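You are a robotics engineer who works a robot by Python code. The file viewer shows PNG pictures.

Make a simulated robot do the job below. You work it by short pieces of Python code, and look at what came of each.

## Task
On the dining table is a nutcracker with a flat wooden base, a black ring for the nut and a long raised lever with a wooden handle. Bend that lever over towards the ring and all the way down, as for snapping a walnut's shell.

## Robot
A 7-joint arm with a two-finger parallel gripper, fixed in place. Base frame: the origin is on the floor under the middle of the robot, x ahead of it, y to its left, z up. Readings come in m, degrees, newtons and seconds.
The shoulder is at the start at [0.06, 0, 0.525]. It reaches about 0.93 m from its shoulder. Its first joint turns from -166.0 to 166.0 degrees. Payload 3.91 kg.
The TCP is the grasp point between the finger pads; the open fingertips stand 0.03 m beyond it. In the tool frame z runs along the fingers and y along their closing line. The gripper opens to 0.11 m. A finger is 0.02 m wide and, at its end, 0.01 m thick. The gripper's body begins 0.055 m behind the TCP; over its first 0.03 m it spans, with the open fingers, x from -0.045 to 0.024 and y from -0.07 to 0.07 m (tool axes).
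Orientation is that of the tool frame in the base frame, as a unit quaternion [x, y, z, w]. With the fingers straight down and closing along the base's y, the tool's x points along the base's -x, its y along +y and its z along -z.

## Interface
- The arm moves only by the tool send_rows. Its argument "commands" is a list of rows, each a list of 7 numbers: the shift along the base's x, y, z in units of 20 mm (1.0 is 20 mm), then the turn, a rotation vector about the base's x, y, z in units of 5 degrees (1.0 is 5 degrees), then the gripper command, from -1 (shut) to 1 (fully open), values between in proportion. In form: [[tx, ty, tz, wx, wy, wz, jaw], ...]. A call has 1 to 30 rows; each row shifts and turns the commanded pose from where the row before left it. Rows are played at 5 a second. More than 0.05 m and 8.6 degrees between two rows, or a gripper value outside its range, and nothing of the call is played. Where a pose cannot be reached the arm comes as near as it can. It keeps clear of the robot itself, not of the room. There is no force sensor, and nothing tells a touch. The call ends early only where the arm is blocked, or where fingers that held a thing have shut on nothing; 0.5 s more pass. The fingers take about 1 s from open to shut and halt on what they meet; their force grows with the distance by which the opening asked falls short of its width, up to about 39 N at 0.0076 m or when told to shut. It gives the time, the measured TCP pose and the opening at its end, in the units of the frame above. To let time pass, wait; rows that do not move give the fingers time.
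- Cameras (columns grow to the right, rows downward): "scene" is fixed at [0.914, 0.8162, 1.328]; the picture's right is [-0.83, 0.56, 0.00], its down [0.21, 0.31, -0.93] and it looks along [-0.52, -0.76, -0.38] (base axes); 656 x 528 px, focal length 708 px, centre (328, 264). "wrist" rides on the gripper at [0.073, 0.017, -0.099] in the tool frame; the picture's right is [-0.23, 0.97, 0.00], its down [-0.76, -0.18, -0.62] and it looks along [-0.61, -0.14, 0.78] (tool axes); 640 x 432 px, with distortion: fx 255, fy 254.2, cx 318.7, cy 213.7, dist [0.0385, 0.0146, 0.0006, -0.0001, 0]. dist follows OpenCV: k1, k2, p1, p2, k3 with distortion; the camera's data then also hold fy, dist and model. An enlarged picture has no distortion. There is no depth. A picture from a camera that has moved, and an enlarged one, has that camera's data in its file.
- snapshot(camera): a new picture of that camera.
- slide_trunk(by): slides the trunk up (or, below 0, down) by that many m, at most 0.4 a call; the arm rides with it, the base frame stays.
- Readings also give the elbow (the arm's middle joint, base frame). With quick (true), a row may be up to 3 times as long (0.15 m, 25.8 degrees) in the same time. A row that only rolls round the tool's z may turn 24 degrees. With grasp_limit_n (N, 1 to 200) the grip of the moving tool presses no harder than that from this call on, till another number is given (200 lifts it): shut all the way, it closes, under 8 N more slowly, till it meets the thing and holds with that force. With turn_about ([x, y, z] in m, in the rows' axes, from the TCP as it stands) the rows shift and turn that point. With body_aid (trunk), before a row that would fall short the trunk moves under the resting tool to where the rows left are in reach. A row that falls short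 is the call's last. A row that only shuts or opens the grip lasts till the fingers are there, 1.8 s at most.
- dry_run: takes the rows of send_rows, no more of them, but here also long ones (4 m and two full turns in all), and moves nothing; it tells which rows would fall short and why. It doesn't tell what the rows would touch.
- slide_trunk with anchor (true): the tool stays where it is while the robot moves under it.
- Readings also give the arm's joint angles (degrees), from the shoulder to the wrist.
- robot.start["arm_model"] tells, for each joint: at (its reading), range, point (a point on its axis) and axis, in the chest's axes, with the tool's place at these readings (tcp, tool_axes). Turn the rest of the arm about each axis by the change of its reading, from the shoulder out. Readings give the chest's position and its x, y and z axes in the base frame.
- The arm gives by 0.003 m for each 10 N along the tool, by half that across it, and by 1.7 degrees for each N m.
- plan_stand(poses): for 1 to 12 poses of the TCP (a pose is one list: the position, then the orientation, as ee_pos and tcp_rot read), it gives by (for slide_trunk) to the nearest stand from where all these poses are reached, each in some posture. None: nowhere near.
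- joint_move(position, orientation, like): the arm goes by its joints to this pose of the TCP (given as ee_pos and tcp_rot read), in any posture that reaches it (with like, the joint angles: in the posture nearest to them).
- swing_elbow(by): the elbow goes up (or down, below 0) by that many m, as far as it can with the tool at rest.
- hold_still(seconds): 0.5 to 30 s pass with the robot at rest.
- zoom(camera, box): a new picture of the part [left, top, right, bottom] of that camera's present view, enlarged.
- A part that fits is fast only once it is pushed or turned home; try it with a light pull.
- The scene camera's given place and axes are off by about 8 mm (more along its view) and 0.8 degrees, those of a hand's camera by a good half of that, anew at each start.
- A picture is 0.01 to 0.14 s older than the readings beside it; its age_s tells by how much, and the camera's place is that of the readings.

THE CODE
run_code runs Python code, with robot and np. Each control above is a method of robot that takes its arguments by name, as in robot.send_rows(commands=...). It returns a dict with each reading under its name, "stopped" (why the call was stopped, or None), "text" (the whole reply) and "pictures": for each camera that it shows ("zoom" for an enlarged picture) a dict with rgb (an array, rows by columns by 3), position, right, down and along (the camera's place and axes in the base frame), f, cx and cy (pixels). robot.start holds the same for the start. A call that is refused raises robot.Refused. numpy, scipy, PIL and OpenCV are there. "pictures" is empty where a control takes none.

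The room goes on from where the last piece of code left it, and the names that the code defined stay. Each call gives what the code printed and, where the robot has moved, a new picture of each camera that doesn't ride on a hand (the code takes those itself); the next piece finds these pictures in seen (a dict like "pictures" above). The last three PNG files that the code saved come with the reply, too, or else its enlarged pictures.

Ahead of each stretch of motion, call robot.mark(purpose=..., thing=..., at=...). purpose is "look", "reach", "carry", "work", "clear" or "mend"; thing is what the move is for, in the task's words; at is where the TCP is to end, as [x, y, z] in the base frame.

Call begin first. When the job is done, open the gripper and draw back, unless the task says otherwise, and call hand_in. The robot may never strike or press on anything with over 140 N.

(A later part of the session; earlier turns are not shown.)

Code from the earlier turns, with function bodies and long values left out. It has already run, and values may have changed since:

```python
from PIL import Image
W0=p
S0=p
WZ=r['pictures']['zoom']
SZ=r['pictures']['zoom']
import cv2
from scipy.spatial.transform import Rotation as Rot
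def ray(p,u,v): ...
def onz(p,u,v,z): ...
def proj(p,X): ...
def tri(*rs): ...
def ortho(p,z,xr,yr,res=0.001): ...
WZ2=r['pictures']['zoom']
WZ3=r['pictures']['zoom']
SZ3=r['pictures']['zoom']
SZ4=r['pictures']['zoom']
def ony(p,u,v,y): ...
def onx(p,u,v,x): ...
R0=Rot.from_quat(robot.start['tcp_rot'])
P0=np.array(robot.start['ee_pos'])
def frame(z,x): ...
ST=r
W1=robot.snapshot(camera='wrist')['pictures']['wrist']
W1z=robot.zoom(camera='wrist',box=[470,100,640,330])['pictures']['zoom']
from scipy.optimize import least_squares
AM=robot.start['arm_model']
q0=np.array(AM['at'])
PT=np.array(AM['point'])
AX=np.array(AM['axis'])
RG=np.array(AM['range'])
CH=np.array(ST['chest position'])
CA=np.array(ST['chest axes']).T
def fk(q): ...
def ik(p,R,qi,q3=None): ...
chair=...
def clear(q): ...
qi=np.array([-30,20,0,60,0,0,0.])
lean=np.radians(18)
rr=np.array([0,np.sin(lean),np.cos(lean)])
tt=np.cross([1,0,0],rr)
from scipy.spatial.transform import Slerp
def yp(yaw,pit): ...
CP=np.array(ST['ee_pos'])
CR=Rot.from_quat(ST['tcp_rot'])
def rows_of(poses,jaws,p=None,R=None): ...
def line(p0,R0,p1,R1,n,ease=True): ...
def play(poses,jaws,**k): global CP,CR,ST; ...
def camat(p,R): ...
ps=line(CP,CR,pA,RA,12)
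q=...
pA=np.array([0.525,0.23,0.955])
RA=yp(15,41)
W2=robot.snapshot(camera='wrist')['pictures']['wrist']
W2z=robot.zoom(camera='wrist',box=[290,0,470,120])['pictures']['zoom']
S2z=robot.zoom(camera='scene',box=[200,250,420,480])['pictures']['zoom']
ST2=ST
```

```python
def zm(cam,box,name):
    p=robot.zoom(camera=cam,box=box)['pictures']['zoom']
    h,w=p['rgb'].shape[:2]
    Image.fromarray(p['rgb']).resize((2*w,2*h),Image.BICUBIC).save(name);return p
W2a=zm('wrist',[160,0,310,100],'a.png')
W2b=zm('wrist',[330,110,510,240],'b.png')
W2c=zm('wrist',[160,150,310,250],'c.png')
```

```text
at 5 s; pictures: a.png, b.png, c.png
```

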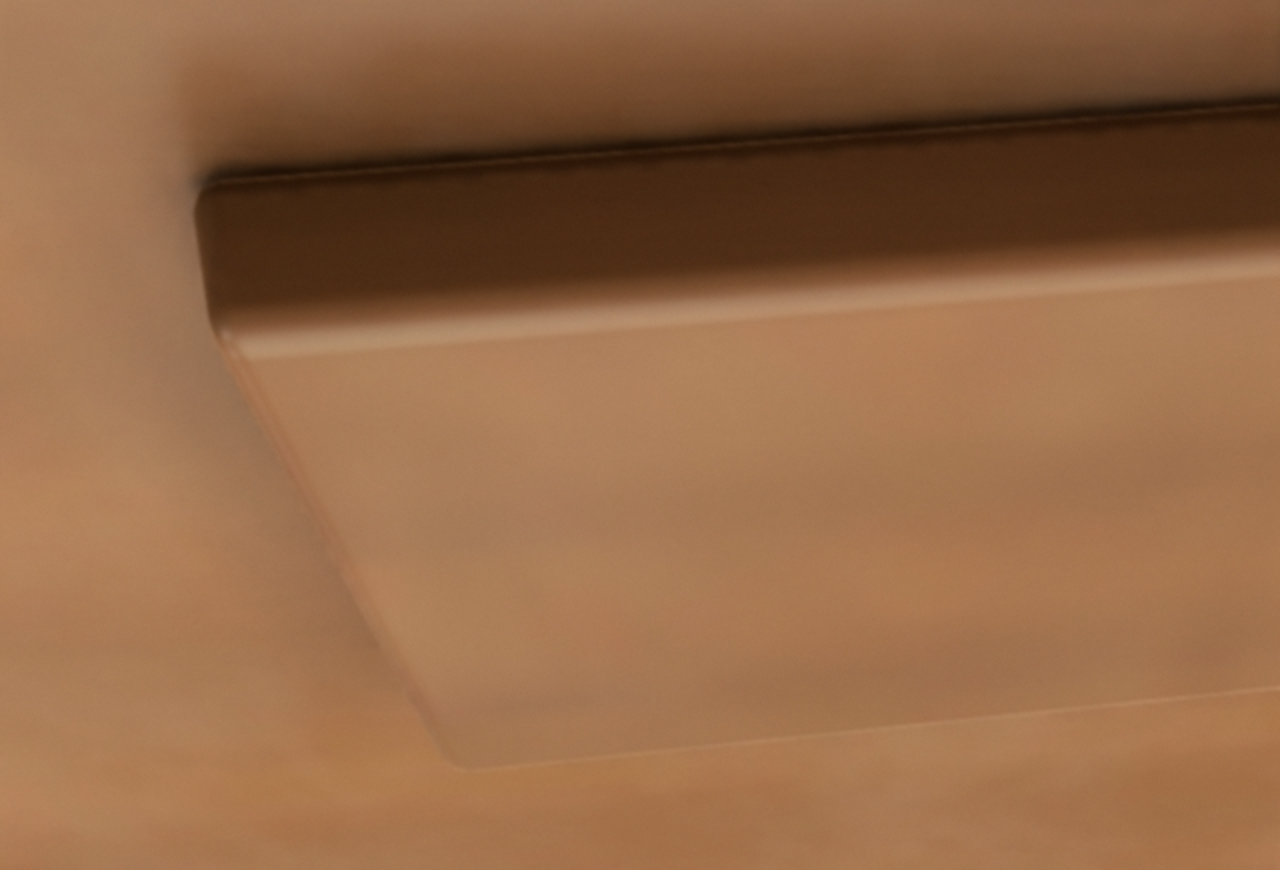

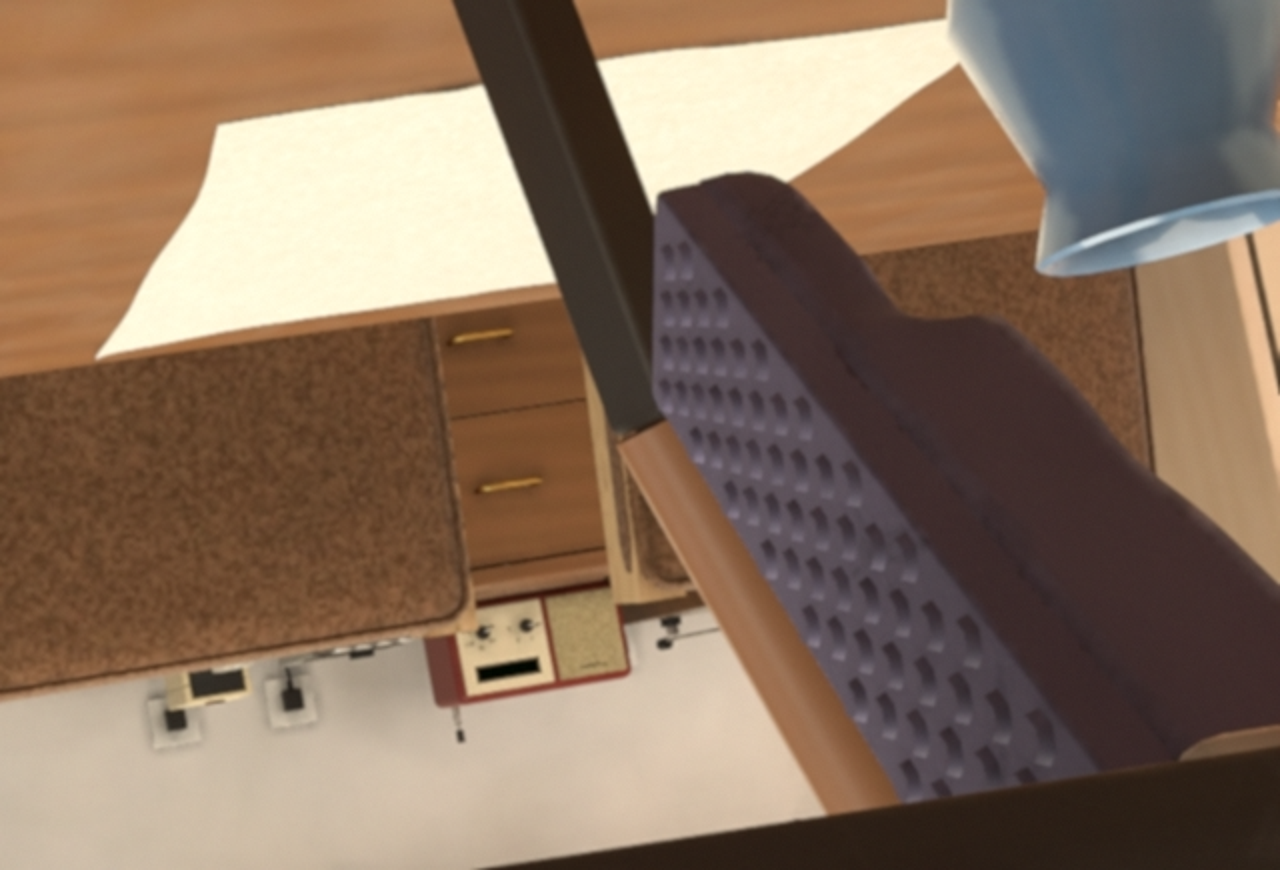

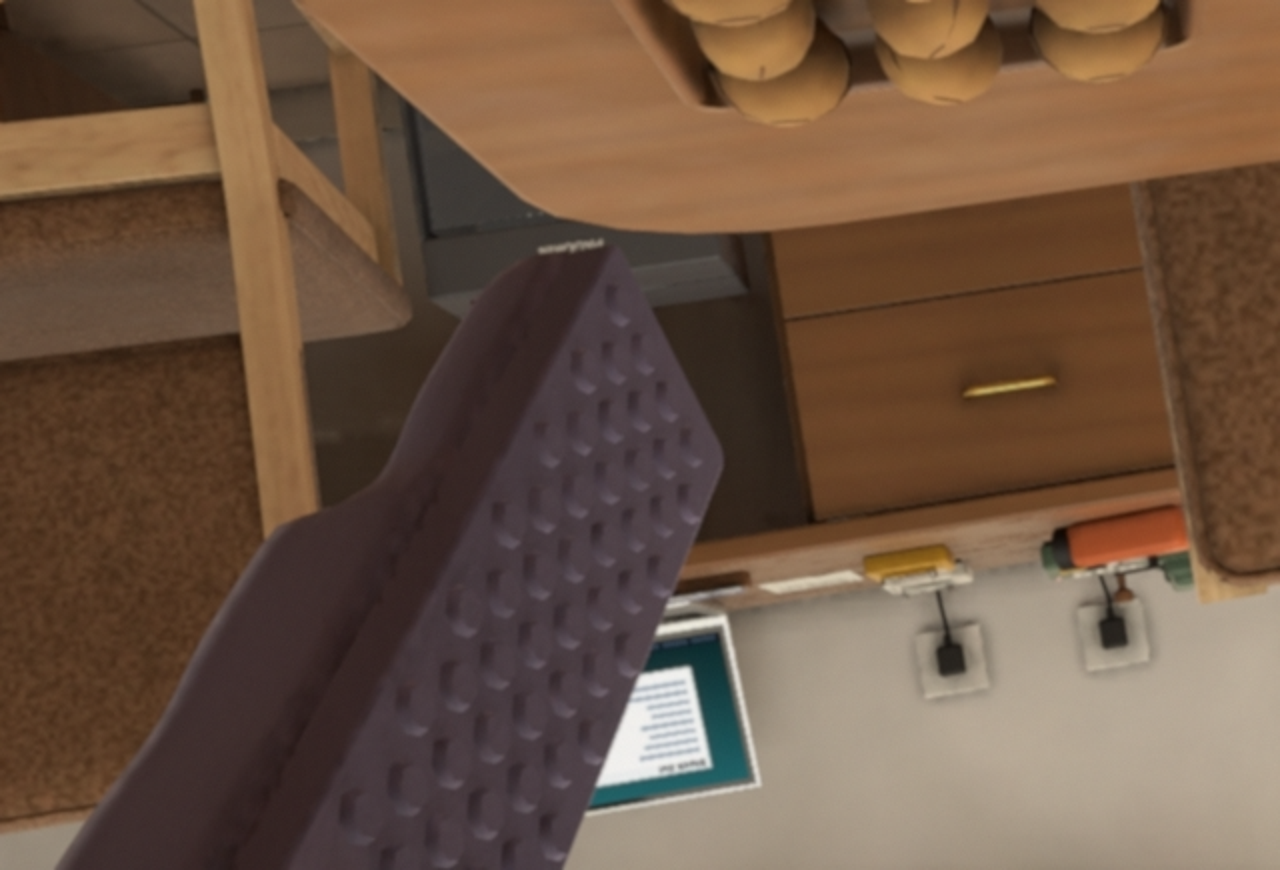

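```python
def corr(p,e):
    c=dict(p);M=np.c_[p['right'],p['down'],p['along']]
    c['position']=np.array(p['position'])+M@e[:3]
    M=M@Rot.from_rotvec(e[3:]).as_matrix()
    c['right'],c['down'],c['along']=M.T;return c
init=dict(x=0.68,y=0.36,z=0.77,yaw=0,bw=0.045,y0=-0.22,y1=0.03,th=0.02,co=0.02,ci=0.012,cy=0.01,chh=0.055,lean=0.17,hh=0.045,lw=0.009,lt=0.007,L=0.11,hl=0.33,HL=0.1,hr=0.009,fw=0.008,fz=0.03,ho=0.0,ext=0.005)
names=list(init)
def unpack(v):return v[:6],v[6:12],type('G',(),dict(zip(names,v[12:])))
def Wd(g,*a):return np.array([g.x,g.y,g.z])+Rot.from_euler('z',g.yaw).apply(a)
def Lv(g,a,t,r,lean=None):
    l=g.lean if lean is None else lean
    return Wd(g,a,r*np.sin(l)-t*np.cos(l),g.hh+r*np.cos(l)+t*np.sin(l))
def Hd(g,s,lean=None):
    k=g.hl-g.lean
    return Lv(g,0,g.ho-s*np.sin(k),g.L+s*np.cos(k),lean)
P2=np.array(ST2['ee_pos']);R2=Rot.from_quat(ST2['tcp_rot'])
extra=[]
def res(v):
    ew,es,g=unpack(v);out=[]
    def C(p):return corr(p,es if p['position'][2]>1.3 else ew)
    def pt(p,X,u,w,s=2,sg=0.002):
        out.extend((proj(C(p),X)[0]-np.array([u,w])/s)/p['f']/sg)
    def ln(p,A,B,uvs,s=2,sg=0.0015,rad=0):
        c=C(p)
        for u,w in uvs:
            o,d=ray(c,u/s,w/s);n=np.cross(d,B-A);n/=np.linalg.norm(n);e=(A-o)@n
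            out.append(((abs(e)-rad) if rad else e)/np.linalg.norm(A-o)/sg)
    W=lambda *a:Wd(g,*a)
    pt(W2a,W(-g.bw,g.y0,0),215,337);pt(W2a,W(-g.bw,g.y0,-g.th),193,178);pt(W2a,W(g.bw,g.y0,0),452,774)
    pt(W2z,W(-g.bw,g.y1,0),946,148);pt(W2z,W(-g.bw,g.y1,-g.th),918,32)
    ln(W2z,W(g.bw,g.y0,0),W(g.bw,g.y1,0),[(0,592),(590,529)])
    pt(W2z,W(-g.co,-g.cy,0),655,302);pt(W2z,W(-g.co,g.cy,0),781,292);pt(W2z,W(-g.co,-g.cy,g.chh),708,610);pt(W2z,W(-g.co,g.cy,g.chh),840,595)
    pt(W2z,W(-g.ci,-g.cy,g.chh),700,636);pt(W2z,W(g.ci,-g.cy,0),594,436);pt(W2z,W(g.co,-g.cy,0),583,458);pt(W2z,W(g.ci,-g.cy,g.chh),640,713);pt(W2z,W(g.co,-g.cy,g.chh),632,731)
    pt(W1z,W(-g.bw,g.y0,0),546,462);pt(W1z,W(-g.bw,g.y0,-g.th),537,437,sg=0.004)
    ln(W1z,W(-g.bw,g.y0,0),W(-g.bw,g.y1,0),[(900,408),(1279,352)],sg=0.003)
    pt(W1z,W(-g.co,-g.cy,0),1170,431);pt(W1z,W(-g.co,g.cy,0),1246,418);pt(W1z,W(g.ci,g.cy,0),1200,487);pt(W1z,W(g.co,-g.cy,g.chh),1257,615)
    ln(WZ2,W(g.bw,g.y0,0),W(g.bw,g.y1,0),[(560,202),(620,195)],s=1)
    pt(S0,W(g.bw,g.y0,0),75,417,1);pt(S0,W(-g.bw,g.y0,0),224,357,1)
    E=lambda a,t:(Lv(g,a*g.lw,t*g.lt,0),Lv(g,a*g.lw,t*g.lt,0.1))
    ln(W2z,*E(1,1),[(657,600),(757,869)]);ln(W2z,*E(-1,1),[(735,640),(822,869)],sg=0.003);ln(W2z,*E(-1,-1),[(797,628),(887,869)])
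    ln(W2b,*E(1,1),[(454,0),(612,425)]);ln(W2b,*E(-1,1),[(515,0),(650,365)],sg=0.003);ln(W2b,*E(-1,-1),[(574,0),(654,212)])
    pt(W2z,Lv(g,g.lw,g.lt,-g.ext),655,597)
    pt(W2b,Lv(g,g.lw,g.lt,g.L),615,433)
    ln(SZ,*E(1,1),[(325,170),(310,527)],1);ln(SZ,*E(1,-1),[(358,230),(345,527)],1,0.003);ln(SZ,*E(-1,-1),[(476,170),(452,510)],1)
    pt(SZ,Lv(g,g.lw,g.lt,g.L),326,158,1)
    ln(W2b,Hd(g,0),Hd(g,0.1),[(618,447),(826,812)],rad=g.hr)
    ln(SZ4,Hd(g,0),Hd(g,0.1),[(306,80),(238,455),(426,105),(345,465)],1,rad=g.hr);pt(SZ4,Hd(g,g.HL),367,89,1)
    T=lambda *a:P2+R2.apply(a)
    pt(S2z,T(0,-0.06,g.fz),446,356);pt(S2z,T(0,0.06,g.fz),812,513)
    pt(S0,P0+R0.apply([0,0.06,g.fz]),436,166,1);pt(S0,P0+R0.apply([0,-0.06,g.fz]),346,93,1)
    pt(W2b,T(g.fw,0.055,g.fz),658,194,sg=0.005);pt(W2b,T(-g.fw,0.055,g.fz),653,395,sg=0.005);pt(W2c,T(g.fw,-0.055,g.fz),612,239,sg=0.005);pt(W2c,T(-g.fw,-0.055,g.fz),725,455,sg=0.005)
    for f in extra:f(g,pt,ln)
    out.extend(ew[:3]/0.003);out.extend(ew[3:]/0.006);out.extend(es[:3]/0.007);out.extend(es[3:]/0.01);out.append((g.fz-0.03)/0.001);out.append(g.ho/0.002)
    return np.array(out)
def fit():
    global EW,ES,G,sol
    sol=least_squares(res,np.r_[np.zeros(12),list(init.values())],x_scale=0.01,loss='soft_l1')
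    EW,ES,G=unpack(sol.x);sd=np.sqrt(np.diag(np.linalg.inv(sol.jac.T@sol.jac)))
    print(EW.round(4),ES.round(4));print({n:(round(float(a),4),round(float(b),4)) for n,a,b in zip(names,sol.x[12:],sd[12:])});print(sol.fun.round(1))
fit()
print('hinge',Lv(G,0,0,0),'handle',Hd(G,0),Hd(G,G.HL))
print('nut top',onx(corr(W2z,EW),435/2,598/2,G.x))
```

```text
[-0.0011  0.0043 -0.0083 -0.0002 -0.012  -0.0064] [ 0.002   0.0029 -0.0172 -0.0092  0.006   0.0086]
{'x': (0.6849, 0.0027), 'y': (0.3556, 0.0017), 'z': (0.771, 0.0018), 'yaw': (-0.0069, 0.0047), 'bw': (0.0447, 0.0006), 'y0': (-0.2156, 0.0018), 'y1': (0.0252, 0.0007), 'th': (0.0187, 0.0006), 'co': (0.0185, 0.0004), 'ci': (0.0137, 0.0007), 'cy': (0.0111, 0.0003), 'chh': (0.0523, 0.0006), 'lean': (0.1761, 0.0054), 'hh': (0.04, 0.0025), 'lw': (0.0096, 0.0005), 'lt': (0.0054, 0.0003), 'L': (0.1131, 0.0027), 'hl': (0.3436, 0.0095), 'HL': (0.104, 0.003), 'hr': (0.01, 0.0005), 'fw': (0.0096, 0.0004), 'fz': (0.0297, 0.0009), 'ho': (-0.0002, 0.0007), 'ext': (0.0075, 0.0026)}
[-0.  -0.1 -0.4 -0.4 -0.1  0.4 -0.5  1.3  0.6  0.7  0.   0.9 -0.9 -0.3
  0.2 -0.6  0.9  0.6  0.5  0.8  0.  -1.9 -1.3 -0.9 -0.6 -2.1  0.6  0.4
  0.3 -0.8  3.7  1.9 -0.6 -1.   1.4  0.8  0.1 -1.9 -0.8 -0.7 -0.1 -0.8
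 -0.  -0.5  1.3  2.4 -0.5  0.1 -0.   0.4  0.1 -0.  -0.3 -0.1 -0.1 -0.2
  0.2  0.   0.2 -0.1 -0.   0.1  0.1 -0.  -0.   0.1  0.2 -0.   0.2 -0.
 -0.3 -0.4  0.1  0.3  0.2 -0.2  0.3 -0.5 -0.   0.1  0.1  0.   1.1  0.2
  0.4 -0.7 -0.  -0.7  0.2  0.3 -1.2 -0.1 -0.9  0.1  1.2  0.1  0.7 -0.1
 -0.4  1.4 -2.8 -0.  -2.  -1.1  0.3  0.4 -2.5 -0.9  0.6  0.9 -0.3 -0.1]
hinge [0.68494653 0.35562798 0.81093546] handle [0.68508545 0.3756402  0.9222226 ] [0.68532854 0.41066172 1.02009952]
nut top [0.68494653 0.30658814 0.80572825]
at 5 s; pictures: none, as the robot has not moved
```

```python
print('vase',onz(corr(W2,EW),985/2,140/2,0.752),onz(corr(W2,EW),940/2,170/2,0.752))
print('chair',onz(corr(WZ3,EW),314,0,0.43),[ony(corr(SZ3,ES),u,v,0.25).round(3) for u,v in[(407,57),(322,495)]],ony(corr(SZ3,ES),405,90,0.265))
def hand(th,beta,gam,s=0.07,gap=0.028,depth=None,off=None):
    # th: lever travel (deg); beta: hand's tilt about the handle; gam: tilt toward the hinge
    l=G.lean-np.radians(th);c=Hd(G,s,l);r=Hd(G,s+1,l)-c;r/=np.linalg.norm(r)
    a=Rot.from_euler('z',G.yaw).apply([1,0,0]);t=np.cross(a,r);b,g=np.radians([beta,gam])
    z=np.cos(g)*(np.cos(b)*a+np.sin(b)*t)-np.sin(g)*r
    R=frame(z,-r)
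    if depth is None:depth=0.007+0.01*np.radians(beta+15)
    if off is None:off=gap/2-0.010
    return c-R.apply([0,off,depth]),R
def sched(th):
    k=np.clip(th/95,0,1)
    return -15+43*k,10-12*k
pG,RG_=hand(0,*sched(0),off=0)
print(pG,RG_.as_matrix().T.round(2))
n=12;s=np.arange(1,n+1)/n;s=0.4*s+0.6*(3*s*s-2*s**3)
ctl=pG-RG_.apply([0,0.02,0.085]);sl=Slerp([0,1],Rot.concatenate([CR,RG_]))
app=[((1-k)**2*CP+2*k*(1-k)*ctl+k*k*pG,sl(min(k,1))) for k in s]
jw=lambda w:2*w/0.11-1
aj=jw(0.11-0.05*s**2)
arc=[hand(t,*sched(t)) for t in np.linspace(6,104,17)]
q=np.array(ST['joint angles'])
HP=np.array([Hd(G,x) for x in np.linspace(0,0.104,30)])
for i,(a,b) in enumerate(app+arc):
    q,e=ik(a,b,q);w=(aj[i]+1)*0.055 if i<n else 0.028
    F=a+b.apply([[0,sg*w/2,z] for sg in(1,-1) for z in np.linspace(-0.05,0.03,9)])
    low=a+b.apply([[0,-w/2-0.01,0.03],[0,-w/2-0.02,0],[0,-0.07,-0.055]])
    print(a.round(3),q.round(),round(e,1),round(clear(q),3),round(np.linalg.norm(F[:,None]-HP,axis=2).min(),3) if i<n else low[:,2].round(3))
print(robot.dry_run(commands=rows_of(app+arc,1))['text'])
```

```text
vase [0.79073122 0.58904953 0.752     ] [0.83113027 0.57945137 0.752     ]
chair [0.41281255 0.24313716 0.43      ] [array([0.177, 0.25 , 0.912]), array([0.22 , 0.25 , 0.537])] [0.19470389 0.265      0.89684033]
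[0.67858173 0.39799865 0.98987596] [[-0.17 -0.37 -0.91]
 [-0.25  0.91 -0.33]
 [ 0.95  0.17 -0.25]]
[0.532 0.242 0.96 ] [ -7.   1.  25.  81. -18.  51.  22.] 0.0 0.194 0.164
[0.542 0.259 0.968] [ -9.   3.  26.  78. -23.  51.  25.] 0.0 0.19 0.149
[0.555 0.278 0.976] [-12.   7.  27.  74. -29.  52.  28.] 0.0 0.185 0.13
[0.57  0.299 0.984] [-16.  10.  27.  69. -36.  53.  30.] 0.0 0.177 0.11
[0.586 0.32  0.99 ] [-20.  14.  26.  65. -41.  53.  32.] 0.0 0.168 0.09
[0.602 0.339 0.995] [-23.  18.  25.  60. -46.  53.  33.] 0.0 0.158 0.071
[0.619 0.356 0.998] [-26.  22.  24.  56. -51.  52.  33.] 0.0 0.145 0.053
[0.635 0.37  0.998] [-28.  25.  23.  53. -54.  51.  33.] 0.0 0.131 0.04
[0.649 0.381 0.997] [-30.  27.  22.  50. -58.  49.  33.] 0.0 0.12 0.032
[0.662 0.389 0.995] [-31.  30.  21.  48. -60.  47.  33.] 0.0 0.112 0.031
[0.672 0.395 0.992] [-31.  31.  20.  47. -62.  46.  34.] 0.0 0.107 0.031
[0.679 0.398 0.99 ] [-32.  32.  19.  46. -63.  44.  34.] 0.0 0.104 0.03
[0.679 0.375 0.994] [-31.  28.  16.  53. -66.  40.  46.] 0.0 0.116 [0.994 1.002 1.022]
[0.678 0.356 0.995] [-31.  25.  13.  59. -70.  37.  58.] 0.0 0.124 [0.993 1.    1.013]
[0.677 0.337 0.994] [-31.  23.  10.  64. -74.  35.  70.] 0.0 0.13 [0.991 0.995 1.003]
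[0.676 0.318 0.991] [-31.  21.   7.  68. -79.  35.  82.] 0.0 0.135 [0.986 0.988 0.992]
[0.675 0.299 0.986] [-31.  19.   5.  71. -82.  35.  93.] 0.0 0.136 [0.978 0.98  0.978]
[0.674 0.281 0.979] [-31.  18.   4.  74. -85.  36. 103.] 0.0 0.138 [0.969 0.969 0.964]
[0.674 0.264 0.97 ] [-31.  17.   3.  77. -86.  37. 112.] 0.0 0.139 [0.958 0.957 0.949]
[0.673 0.248 0.96 ] [-31.  16.   2.  79. -87.  38. 119.] 0.0 0.141 [0.944 0.943 0.932]
[0.672 0.234 0.948] [-31.  15.   2.  81. -86.  39. 126.] 0.0 0.142 [0.93  0.928 0.916]
[0.672 0.22  0.934] [-30.  15.   1.  83. -84.  39. 132.] 0.0 0.144 [0.913 0.912 0.899]
[0.671 0.209 0.919] [-29.  15.   1.  85. -82.  40. 137.] 0.0 0.146 [0.896 0.895 0.881]
[0.67  0.198 0.904] [-29.  15.   1.  86. -79.  40. 141.] 0.0 0.148 [0.878 0.878 0.864]
[0.67  0.19  0.887] [-28.  14.   1.  87. -76.  39. 144.] 0.0 0.151 [0.858 0.86  0.847]
[0.67  0.183 0.87 ] [-27.  15.   1.  88. -72.  38. 147.] 0.0 0.154 [0.839 0.841 0.831]
[0.669 0.179 0.852] [-25.  15.   2.  89. -68.  37. 150.] 0.0 0.158 [0.819 0.823 0.815]
[0.669 0.175 0.833] [-24.  15.   1.  91. -65.  34. 154.] 0.0 0.161 [0.799 0.804 0.797]
[0.669 0.174 0.814] [-24.  14.   0.  94. -66.  29. 161.] 0.0 0.163 [0.779 0.784 0.778]
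every row is in reach
at 5 s; pictures: scene
```

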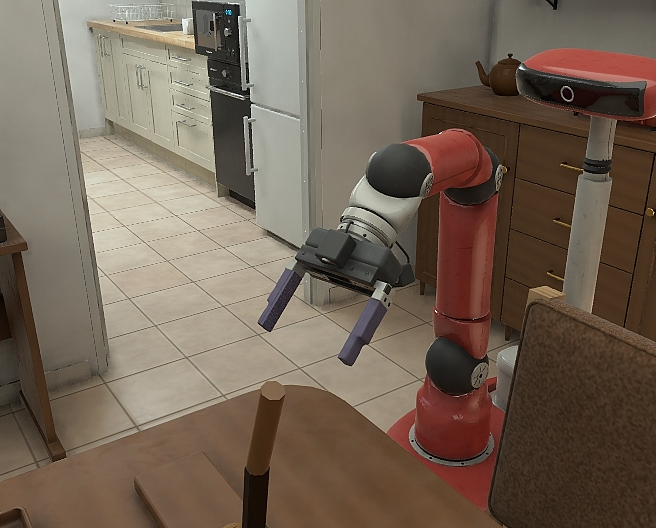

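```python
robot.mark(purpose='reach',thing='wooden handle of the nutcracker lever',at=pG.round(3).tolist())
play(app,aj);ST3=ST
W3=robot.snapshot(camera='wrist')['pictures']['wrist']
def overlay(p,name,th=0,sc=2):
    c=corr(p,ES if p['position'][2]>1.3 else EW);l=G.lean-np.radians(th)
    im=cv2.resize(np.array(p['rgb']),None,fx=sc,fy=sc,interpolation=cv2.INTER_CUBIC)
    pts=[Hd(G,s,l) for s in np.linspace(0,G.HL,6)]+[Lv(G,a*G.lw,t*G.lt,r,l) for a in(-1,1) for t in(-1,1) for r in(0,G.L/2,G.L)]+[Wd(G,a*G.bw,y,0) for a in(-1,1) for y in np.linspace(G.y0,G.y1,5)]
    for u,v in proj(c,pts):
        if abs(u)<3000 and abs(v)<3000:cv2.circle(im,(int(u*sc),int(v*sc)),3,(0,255,0),-1)
    Image.fromarray(im).save(name)
overlay(W3,'w3.png')
S3=robot.zoom(camera='scene',box=[170,320,400,528])['pictures']['zoom'];overlay(S3,'s3.png')
```

```text
time_s: 7.9
ee_pos: [0.6767, 0.3981, 0.9919]
tcp_rot: [-0.207, 0.762, -0.049, 0.612]
width: 0.0599
joint angles: [-30.5, 31.1, 20.7, 47.6, -64.3, 44.2, 34.4]
elbow: [0.2445, 0.1245, 0.9318]
joints allow a turn about the tool's z of: [140.0, -210.0]
trunk travel left (down, up): [-0.185, 0.005]
chest position: [0.0019, 0.0004, 0.6293]
chest axes: [[1.0, 0.0, -0.0024], [0.0, 1.0, -0.0031], [0.0024, 0.0031, 1.0]] 
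stopped None err [-0.0019  0.0001  0.002 ] [-0.1  -0.2   0.25]
at 8 s; pictures: scene, w3.png, s3.png
```

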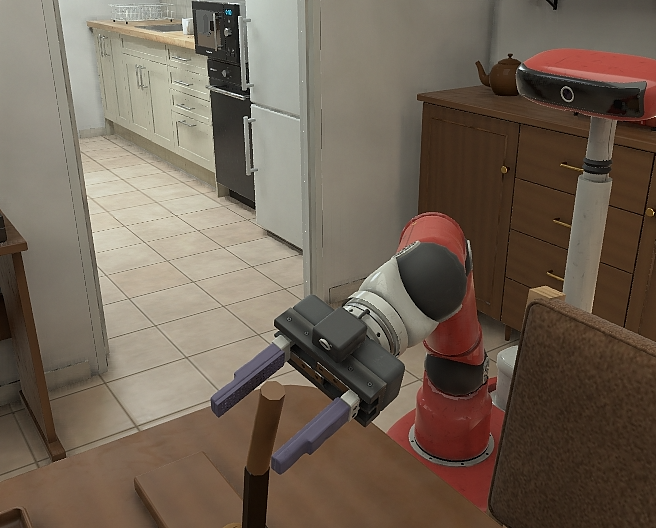

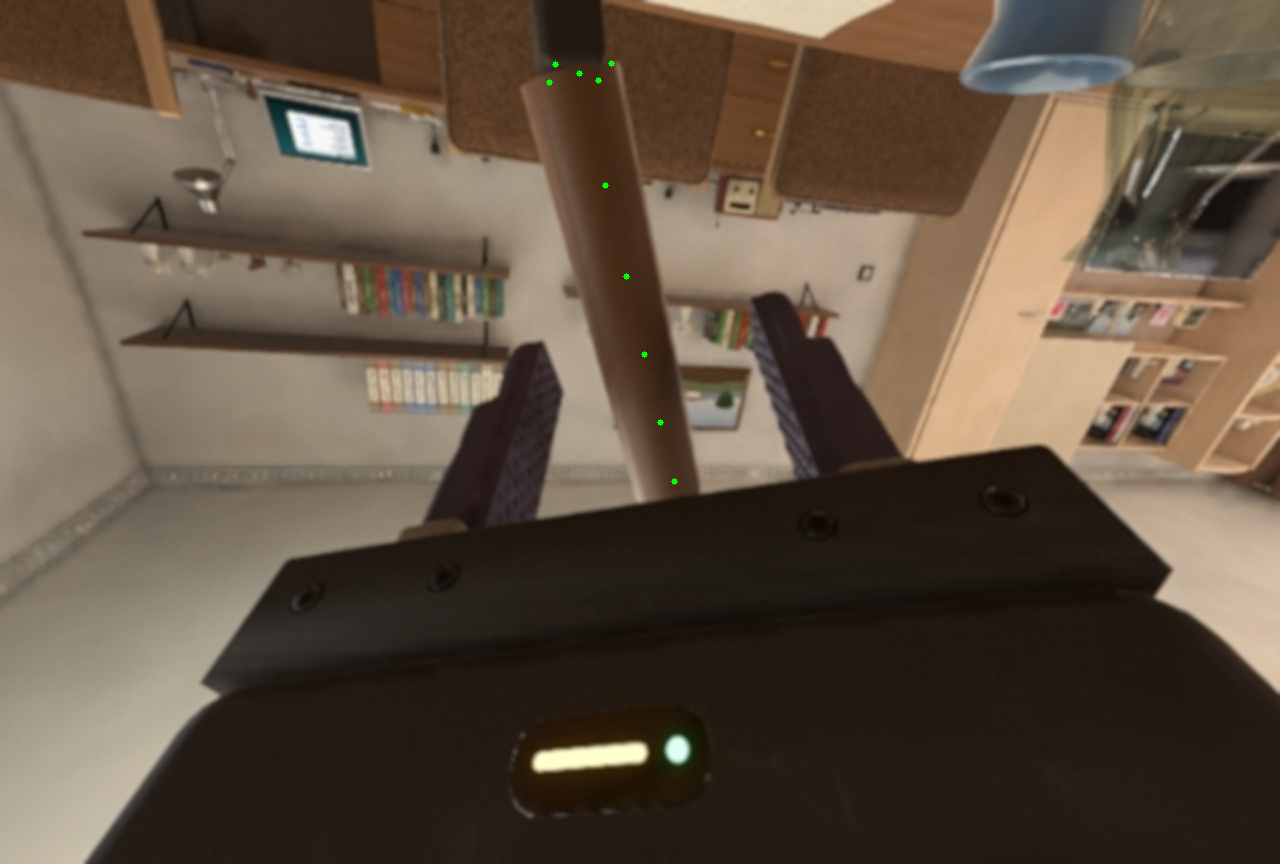

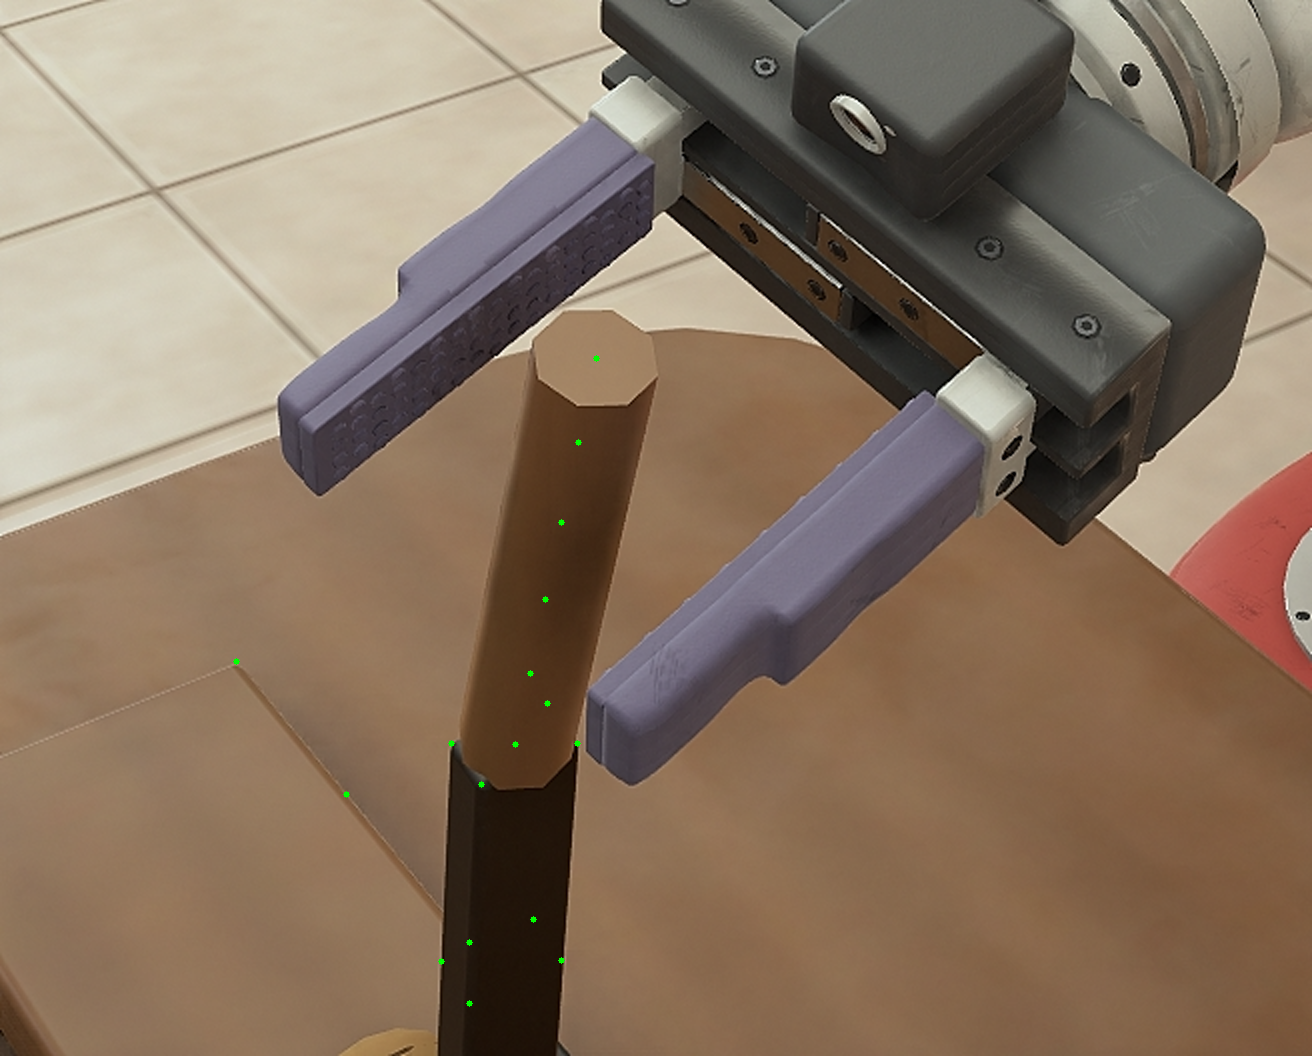

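```python
P3=np.array(ST3['ee_pos']);R3=Rot.from_quat(ST3['tcp_rot'])
def ex1(g,pt,ln):
    ln(W3,Hd(g,0),Hd(g,0.1),[(521,90),(637,498),(619,64),(699,490)],rad=g.hr,sg=0.005)
    pt(W3,Hd(g,0),570,76,sg=0.01)
    T=lambda *a:P3+R3.apply(a)
    pt(S3,T(0,-0.03,g.fz),319,463);pt(S3,T(0,0.03,g.fz),587,722)
extra.append(ex1);fit()
print('hinge',Lv(G,0,0,0),'handle in tool',R3.inv().apply(Hd(G,0.07)-P3))
print('nut top',onx(corr(W2z,EW),435/2,598/2,G.x))
```

```text
[-0.0009  0.0044 -0.0093 -0.0007 -0.0122 -0.0103] [ 0.0066  0.0025 -0.0002 -0.0113  0.0006  0.0076]
{'x': (0.6802, 0.0011), 'y': (0.3531, 0.0011), 'z': (0.7735, 0.0014), 'yaw': (-0.002, 0.0037), 'bw': (0.0441, 0.0005), 'y0': (-0.213, 0.0011), 'y1': (0.0248, 0.0007), 'th': (0.0186, 0.0006), 'co': (0.0183, 0.0004), 'ci': (0.0137, 0.0007), 'cy': (0.0109, 0.0002), 'chh': (0.0517, 0.0005), 'lean': (0.1794, 0.0053), 'hh': (0.0389, 0.0024), 'lw': (0.0095, 0.0005), 'lt': (0.0053, 0.0003), 'L': (0.1123, 0.0025), 'hl': (0.342, 0.0064), 'HL': (0.1021, 0.0024), 'hr': (0.0096, 0.0003), 'fw': (0.0097, 0.0005), 'fz': (0.0297, 0.0009), 'ho': (0.0001, 0.0006), 'ext': (0.0069, 0.0024)}
[-0.2 -0.  -0.5 -0.3  0.3  0.  -0.5  1.3  0.7  0.5 -0.2  0.9 -0.8 -0.4
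  0.3 -0.7  0.6  0.7  0.3  1.  -0.1 -2.  -1.2 -0.8 -0.4 -2.2  0.4  0.6
  0.2 -0.7  4.2  1.6 -0.3 -1.1  1.2  0.7  0.3 -2.2 -0.7 -1.1 -0.  -0.9
 -0.1 -1.   2.3  3.5 -0.8 -0.1 -0.1  0.1  0.  -0.  -0.2 -0.  -0.  -0.2
  0.2  0.1  0.2 -0.   0.   0.1  0.1 -0.   0.1  0.6  0.2 -0.   0.2  0.
 -0.1 -0.2  0.1  0.5  0.2 -1.   0.4 -0.2  0.4  0.4 -0.1 -0.   0.2  0.3
  0.4  0.1  0.1 -0.5  0.1  0.1 -1.8  0.3 -1.5  0.6  1.4 -0.2  0.9 -0.3
  0.9 -0.2  0.4 -1.2 -0.  -0.5  0.8  0.5  0.  -1.1 -0.3  1.5 -3.1 -0.1
 -2.  -1.7  0.9  0.4 -0.  -1.1  0.1  0.8 -0.3  0. ]
hinge [0.68020517 0.35308776 0.81239631] handle in tool [ 0.00272788 -0.00135747  0.00387941]
nut top [0.68020517 0.30475625 0.80792305]
at 8 s; pictures: none, as the robot has not moved
```

```python
def sched(th):
    k=np.clip(th/95,0,1)
    return -15+43*k,10-7*k
GAP=0.027
def H(t):return hand(t,*sched(t),gap=GAP,depth=0.004+0.01*np.radians(sched(t)[0]+15))
ths=[0.5,1,3,7,12,18,24,30,35,38]
ps=[H(t) for t in ths]
robot.mark(purpose='work',thing='nutcracker lever',at=H(100)[0].round(3).tolist())
play(ps,[jw(0.04)]+[jw(GAP)]*9);ST4=ST
W4=robot.snapshot(camera='wrist')['pictures']['wrist'];overlay(W4,'w4.png',38)
S4=robot.zoom(camera='scene',box=[110,320,340,528])['pictures']['zoom'];overlay(S4,'s4.png',38)
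```

```text
time_s: 11.0
ee_pos: [0.6708, 0.2739, 0.9799]
tcp_rot: [0.12, 0.742, 0.106, 0.651]
width: 0.0271
joint angles: [-27.7, 16.5, 8.2, 74.8, -81.5, 35.9, 100.5]
elbow: [0.1833, 0.0721, 0.9774]
joints allow a turn about the tool's z of: [70.0, -270.0]
trunk travel left (down, up): [-0.185, 0.005]
chest position: [0.0017, -0.0, 0.6293]
chest axes: [[1.0, -0.0001, -0.002], [0.0, 1.0, -0.0024], [0.002, 0.0024, 1.0]] 
stopped None err [-0.0022 -0.0014  0.0019] [-0.12 -0.06 -0.01]
at 11 s; pictures: scene, w4.png, s4.png
```

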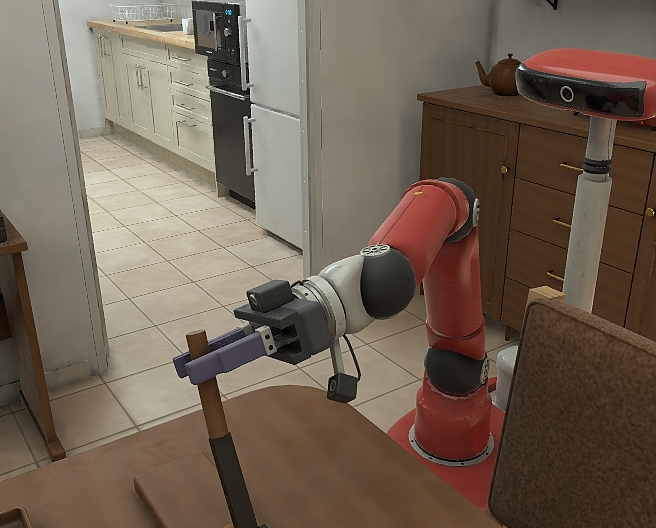

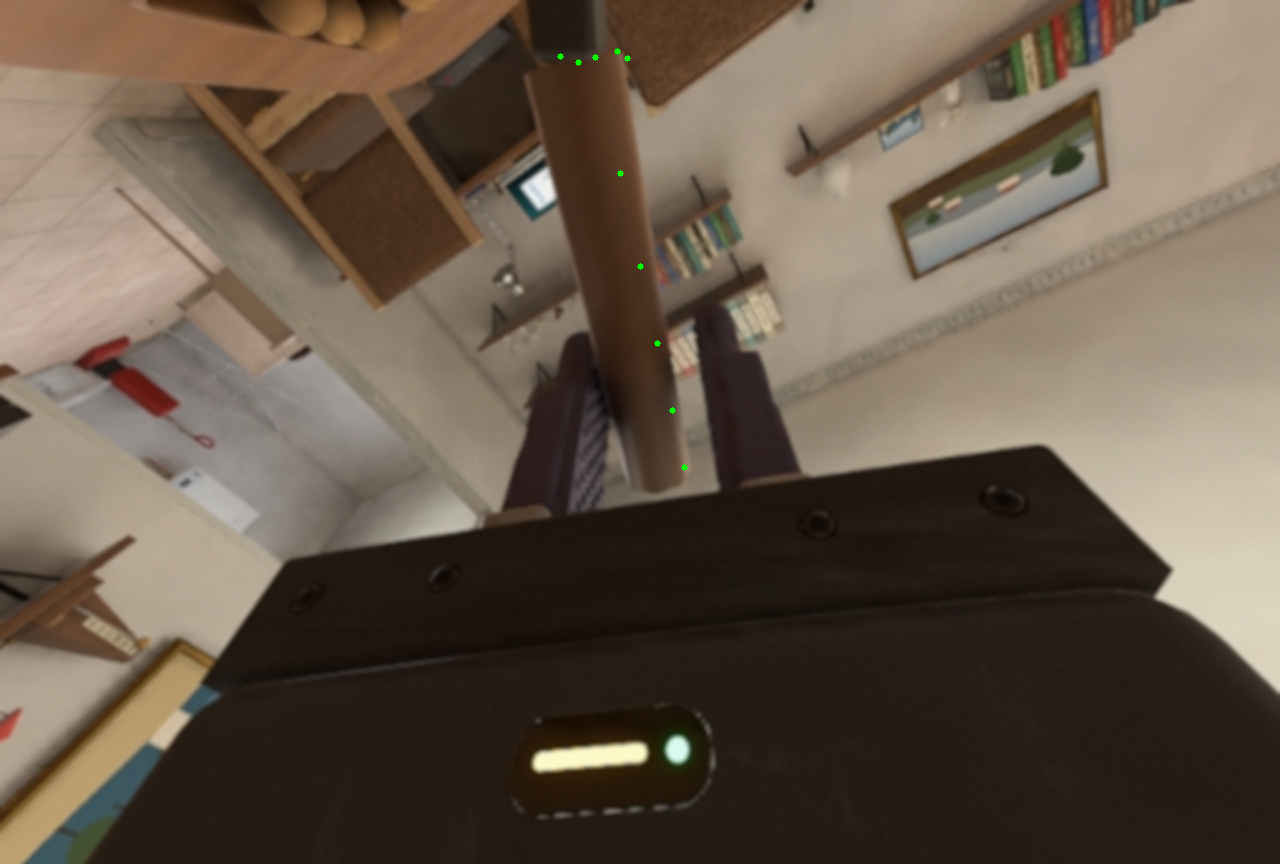

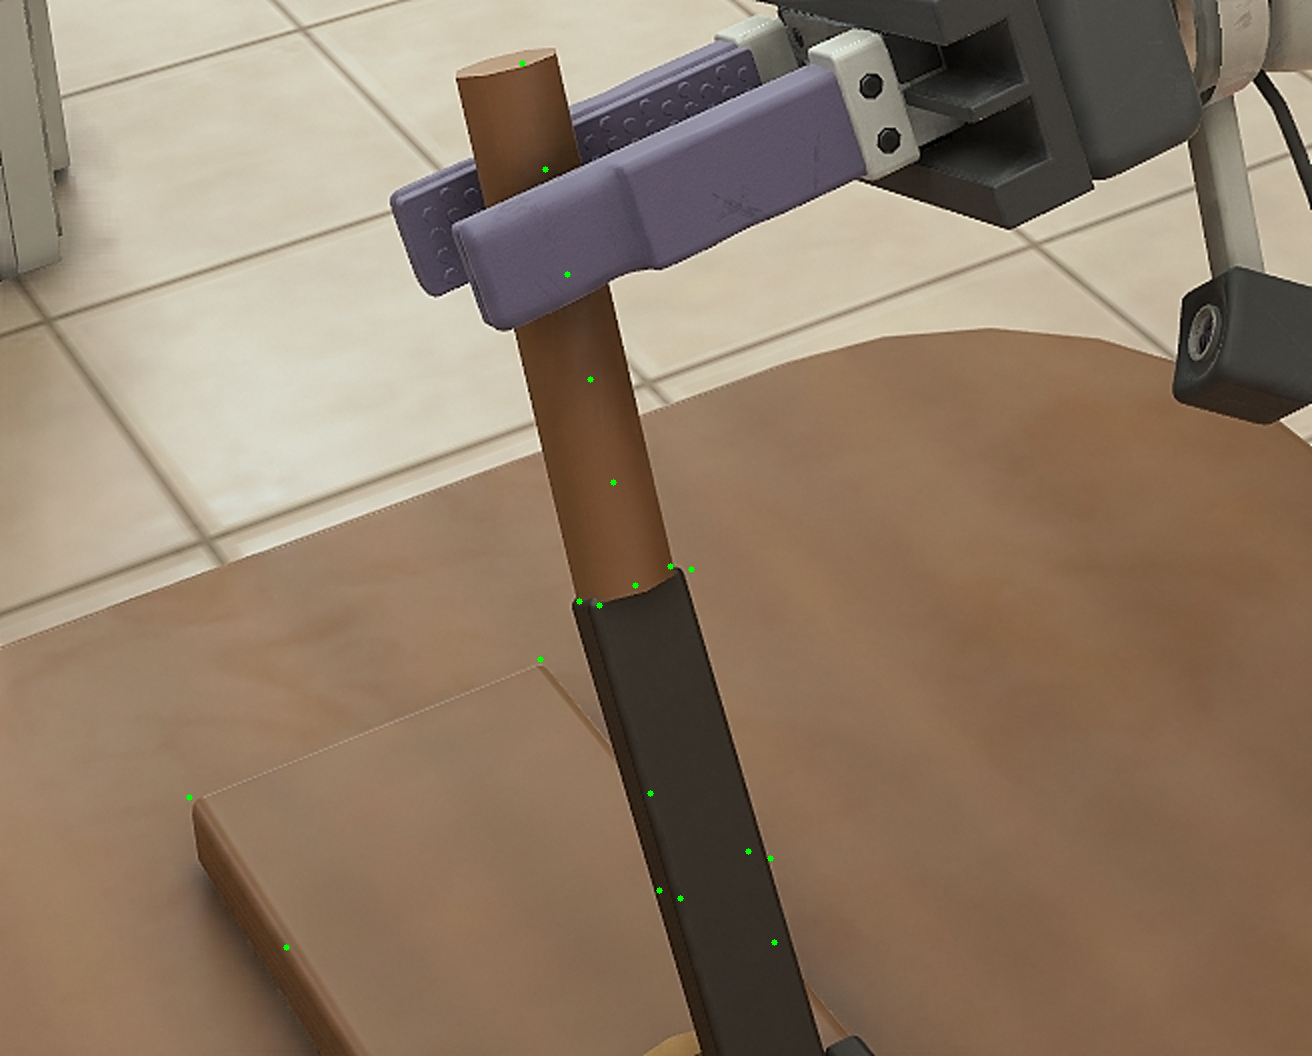

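```python
ths=[41,46,52,58,64,70,76,82,87,91,93,94]
ps=[H(t) for t in ths]
d=robot.dry_run(commands=rows_of(ps,jw(GAP)))['text'];print(d)
if 'every row' in d:
    play(ps,jw(GAP));ST5=ST
    W5=robot.snapshot(camera='wrist')['pictures']['wrist'];overlay(W5,'w5.png',94)
    S5=robot.zoom(camera='scene',box=[110,350,340,528])['pictures']['zoom'];overlay(S5,'s5.png',94)
```

```text
every row is in reach
time_s: 13.8
ee_pos: [0.6668, 0.1723, 0.8478]
tcp_rot: [0.542, 0.659, 0.296, 0.43]
width: 0.0272
joint angles: [-19.8, 12.3, 4.7, 91.4, -60.7, 30.6, 144.2]
elbow: [0.1684, 0.0403, 0.9866]
joints allow a turn about the tool's z of: [30.0, -320.0]
trunk travel left (down, up): [-0.185, 0.005]
chest position: [0.0015, 0.0007, 0.6304]
chest axes: [[1.0, 0.0, -0.002], [0.0, 1.0, -0.002], [0.002, 0.002, 1.0]] 
stopped None err [-0.0013 -0.0017  0.0021] [-0.06 -0.25 -0.08]
at 14 s; pictures: scene, w5.png, s5.png
```

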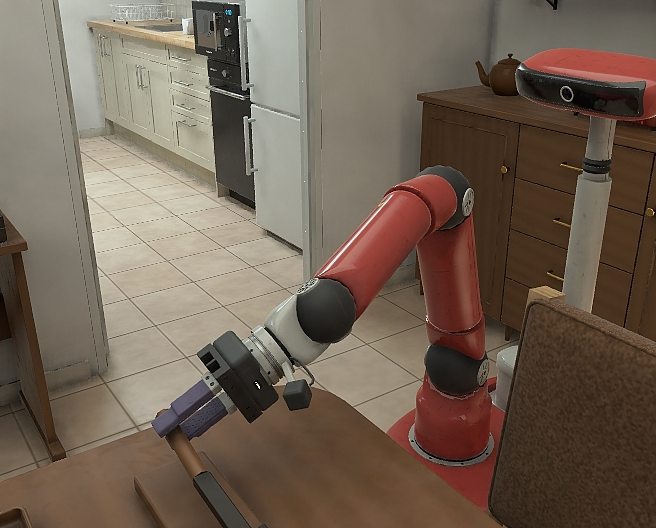

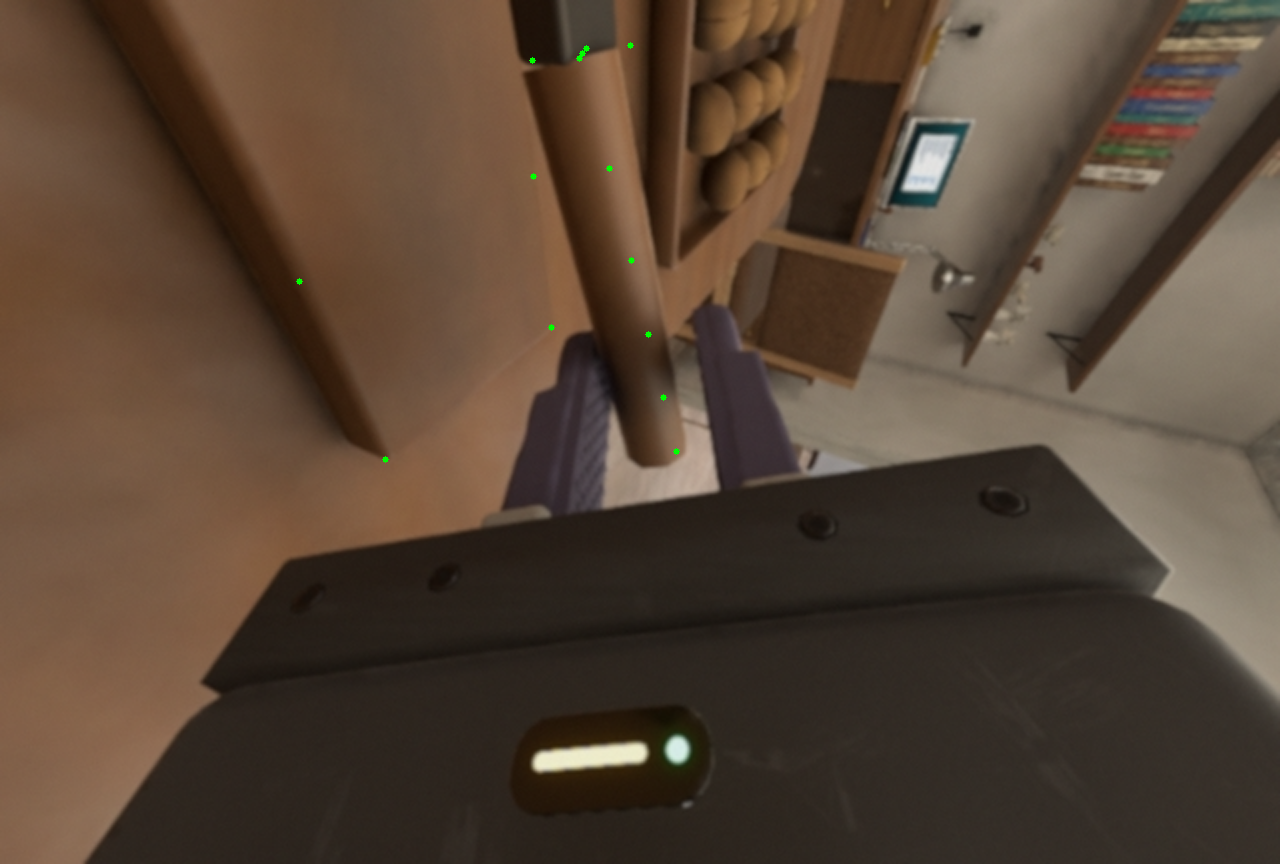

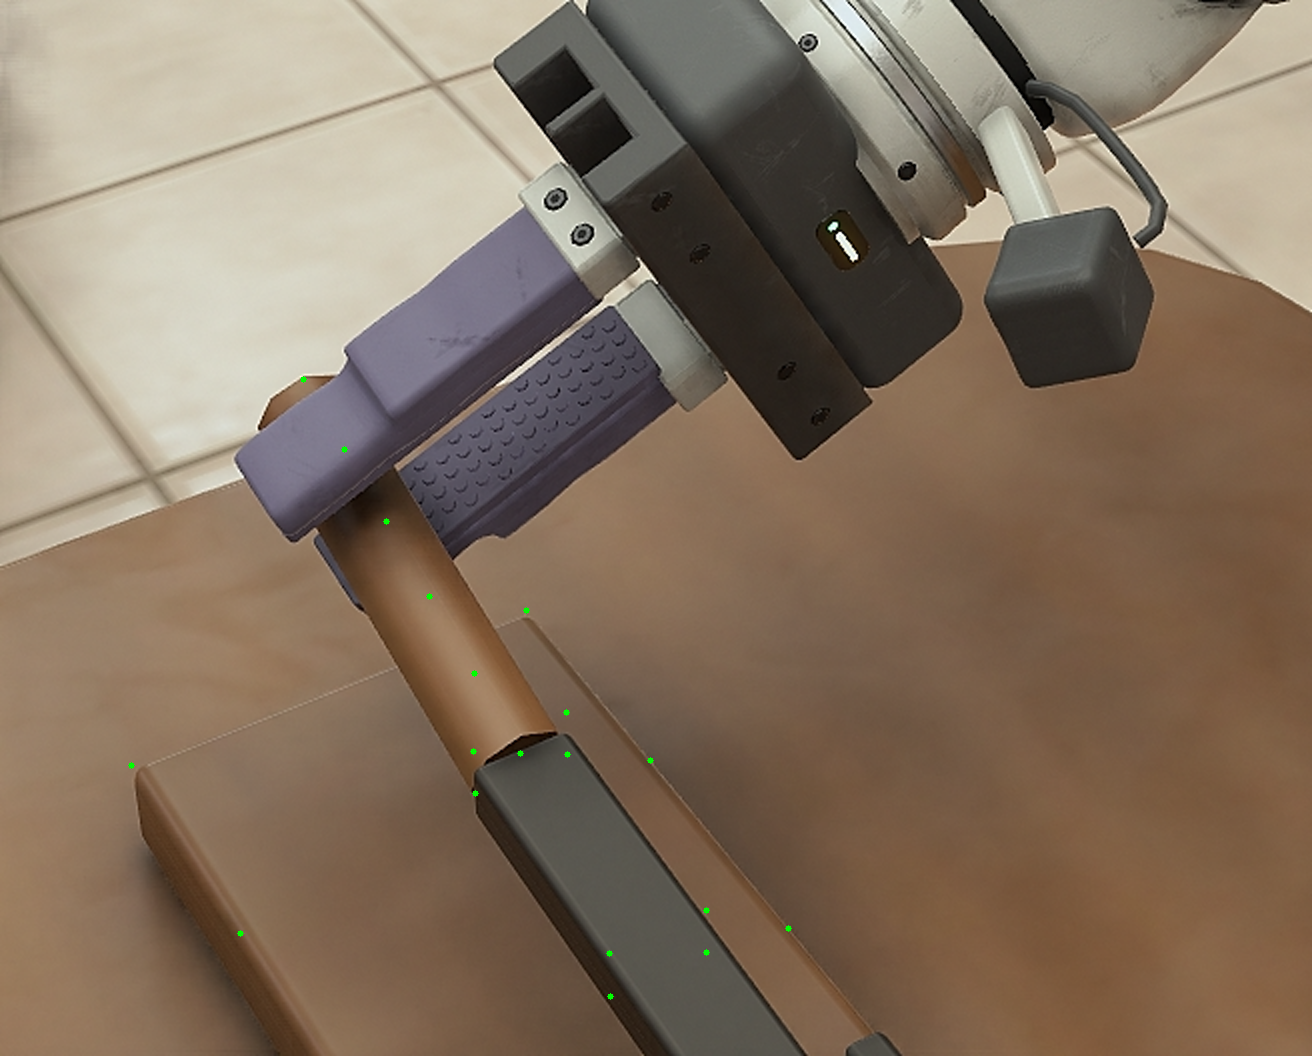

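```python
def scene_angle(p,guess):
    # lever travel from the handle's silhouette against a model overlay: returns predicted bar-end corner for a few angles
    c=corr(p,ES)
    for t in guess:print(t,(2*proj(c,[Lv(G,-G.lw,-G.lt,G.L,G.lean-np.radians(t)),Lv(G,G.lw,-G.lt,G.L,G.lean-np.radians(t))])).round().tolist())
play([H(t) for t in [96,98,99.3,100]],jw(GAP));ST6=ST
W6=robot.snapshot(camera='wrist')['pictures']['wrist'];overlay(W6,'w6.png',100)
S6=robot.zoom(camera='scene',box=[110,350,340,528])['pictures']['zoom'];overlay(S6,'s6.png',100)
scene_angle(S6,[96,98,100,102,104])
```

```text
time_s: 15.0
ee_pos: [0.6665, 0.169, 0.8295]
tcp_rot: [0.566, 0.644, 0.325, 0.399]
width: 0.027
joint angles: [-19.1, 12.2, 3.9, 94.2, -59.8, 26.0, 149.2]
elbow: [0.1706, 0.0405, 0.989]
joints allow a turn about the tool's z of: [20.0, -330.0]
trunk travel left (down, up): [-0.185, 0.005]
chest position: [0.0014, 0.0006, 0.6304]
chest axes: [[1.0, 0.0, -0.0019], [0.0, 1.0, -0.0019], [0.0019, 0.0019, 1.0]] 
stopped None err [-0.0016 -0.0025  0.0026] [-0.22 -0.04 -0.2 ]
96 [[567.0, 728.0], [474.0, 766.0]]
98 [[567.0, 744.0], [474.0, 782.0]]
100 [[568.0, 760.0], [476.0, 798.0]]
102 [[569.0, 776.0], [477.0, 815.0]]
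104 [[571.0, 792.0], [479.0, 831.0]]
at 15 s; pictures: scene, w6.png, s6.png
```

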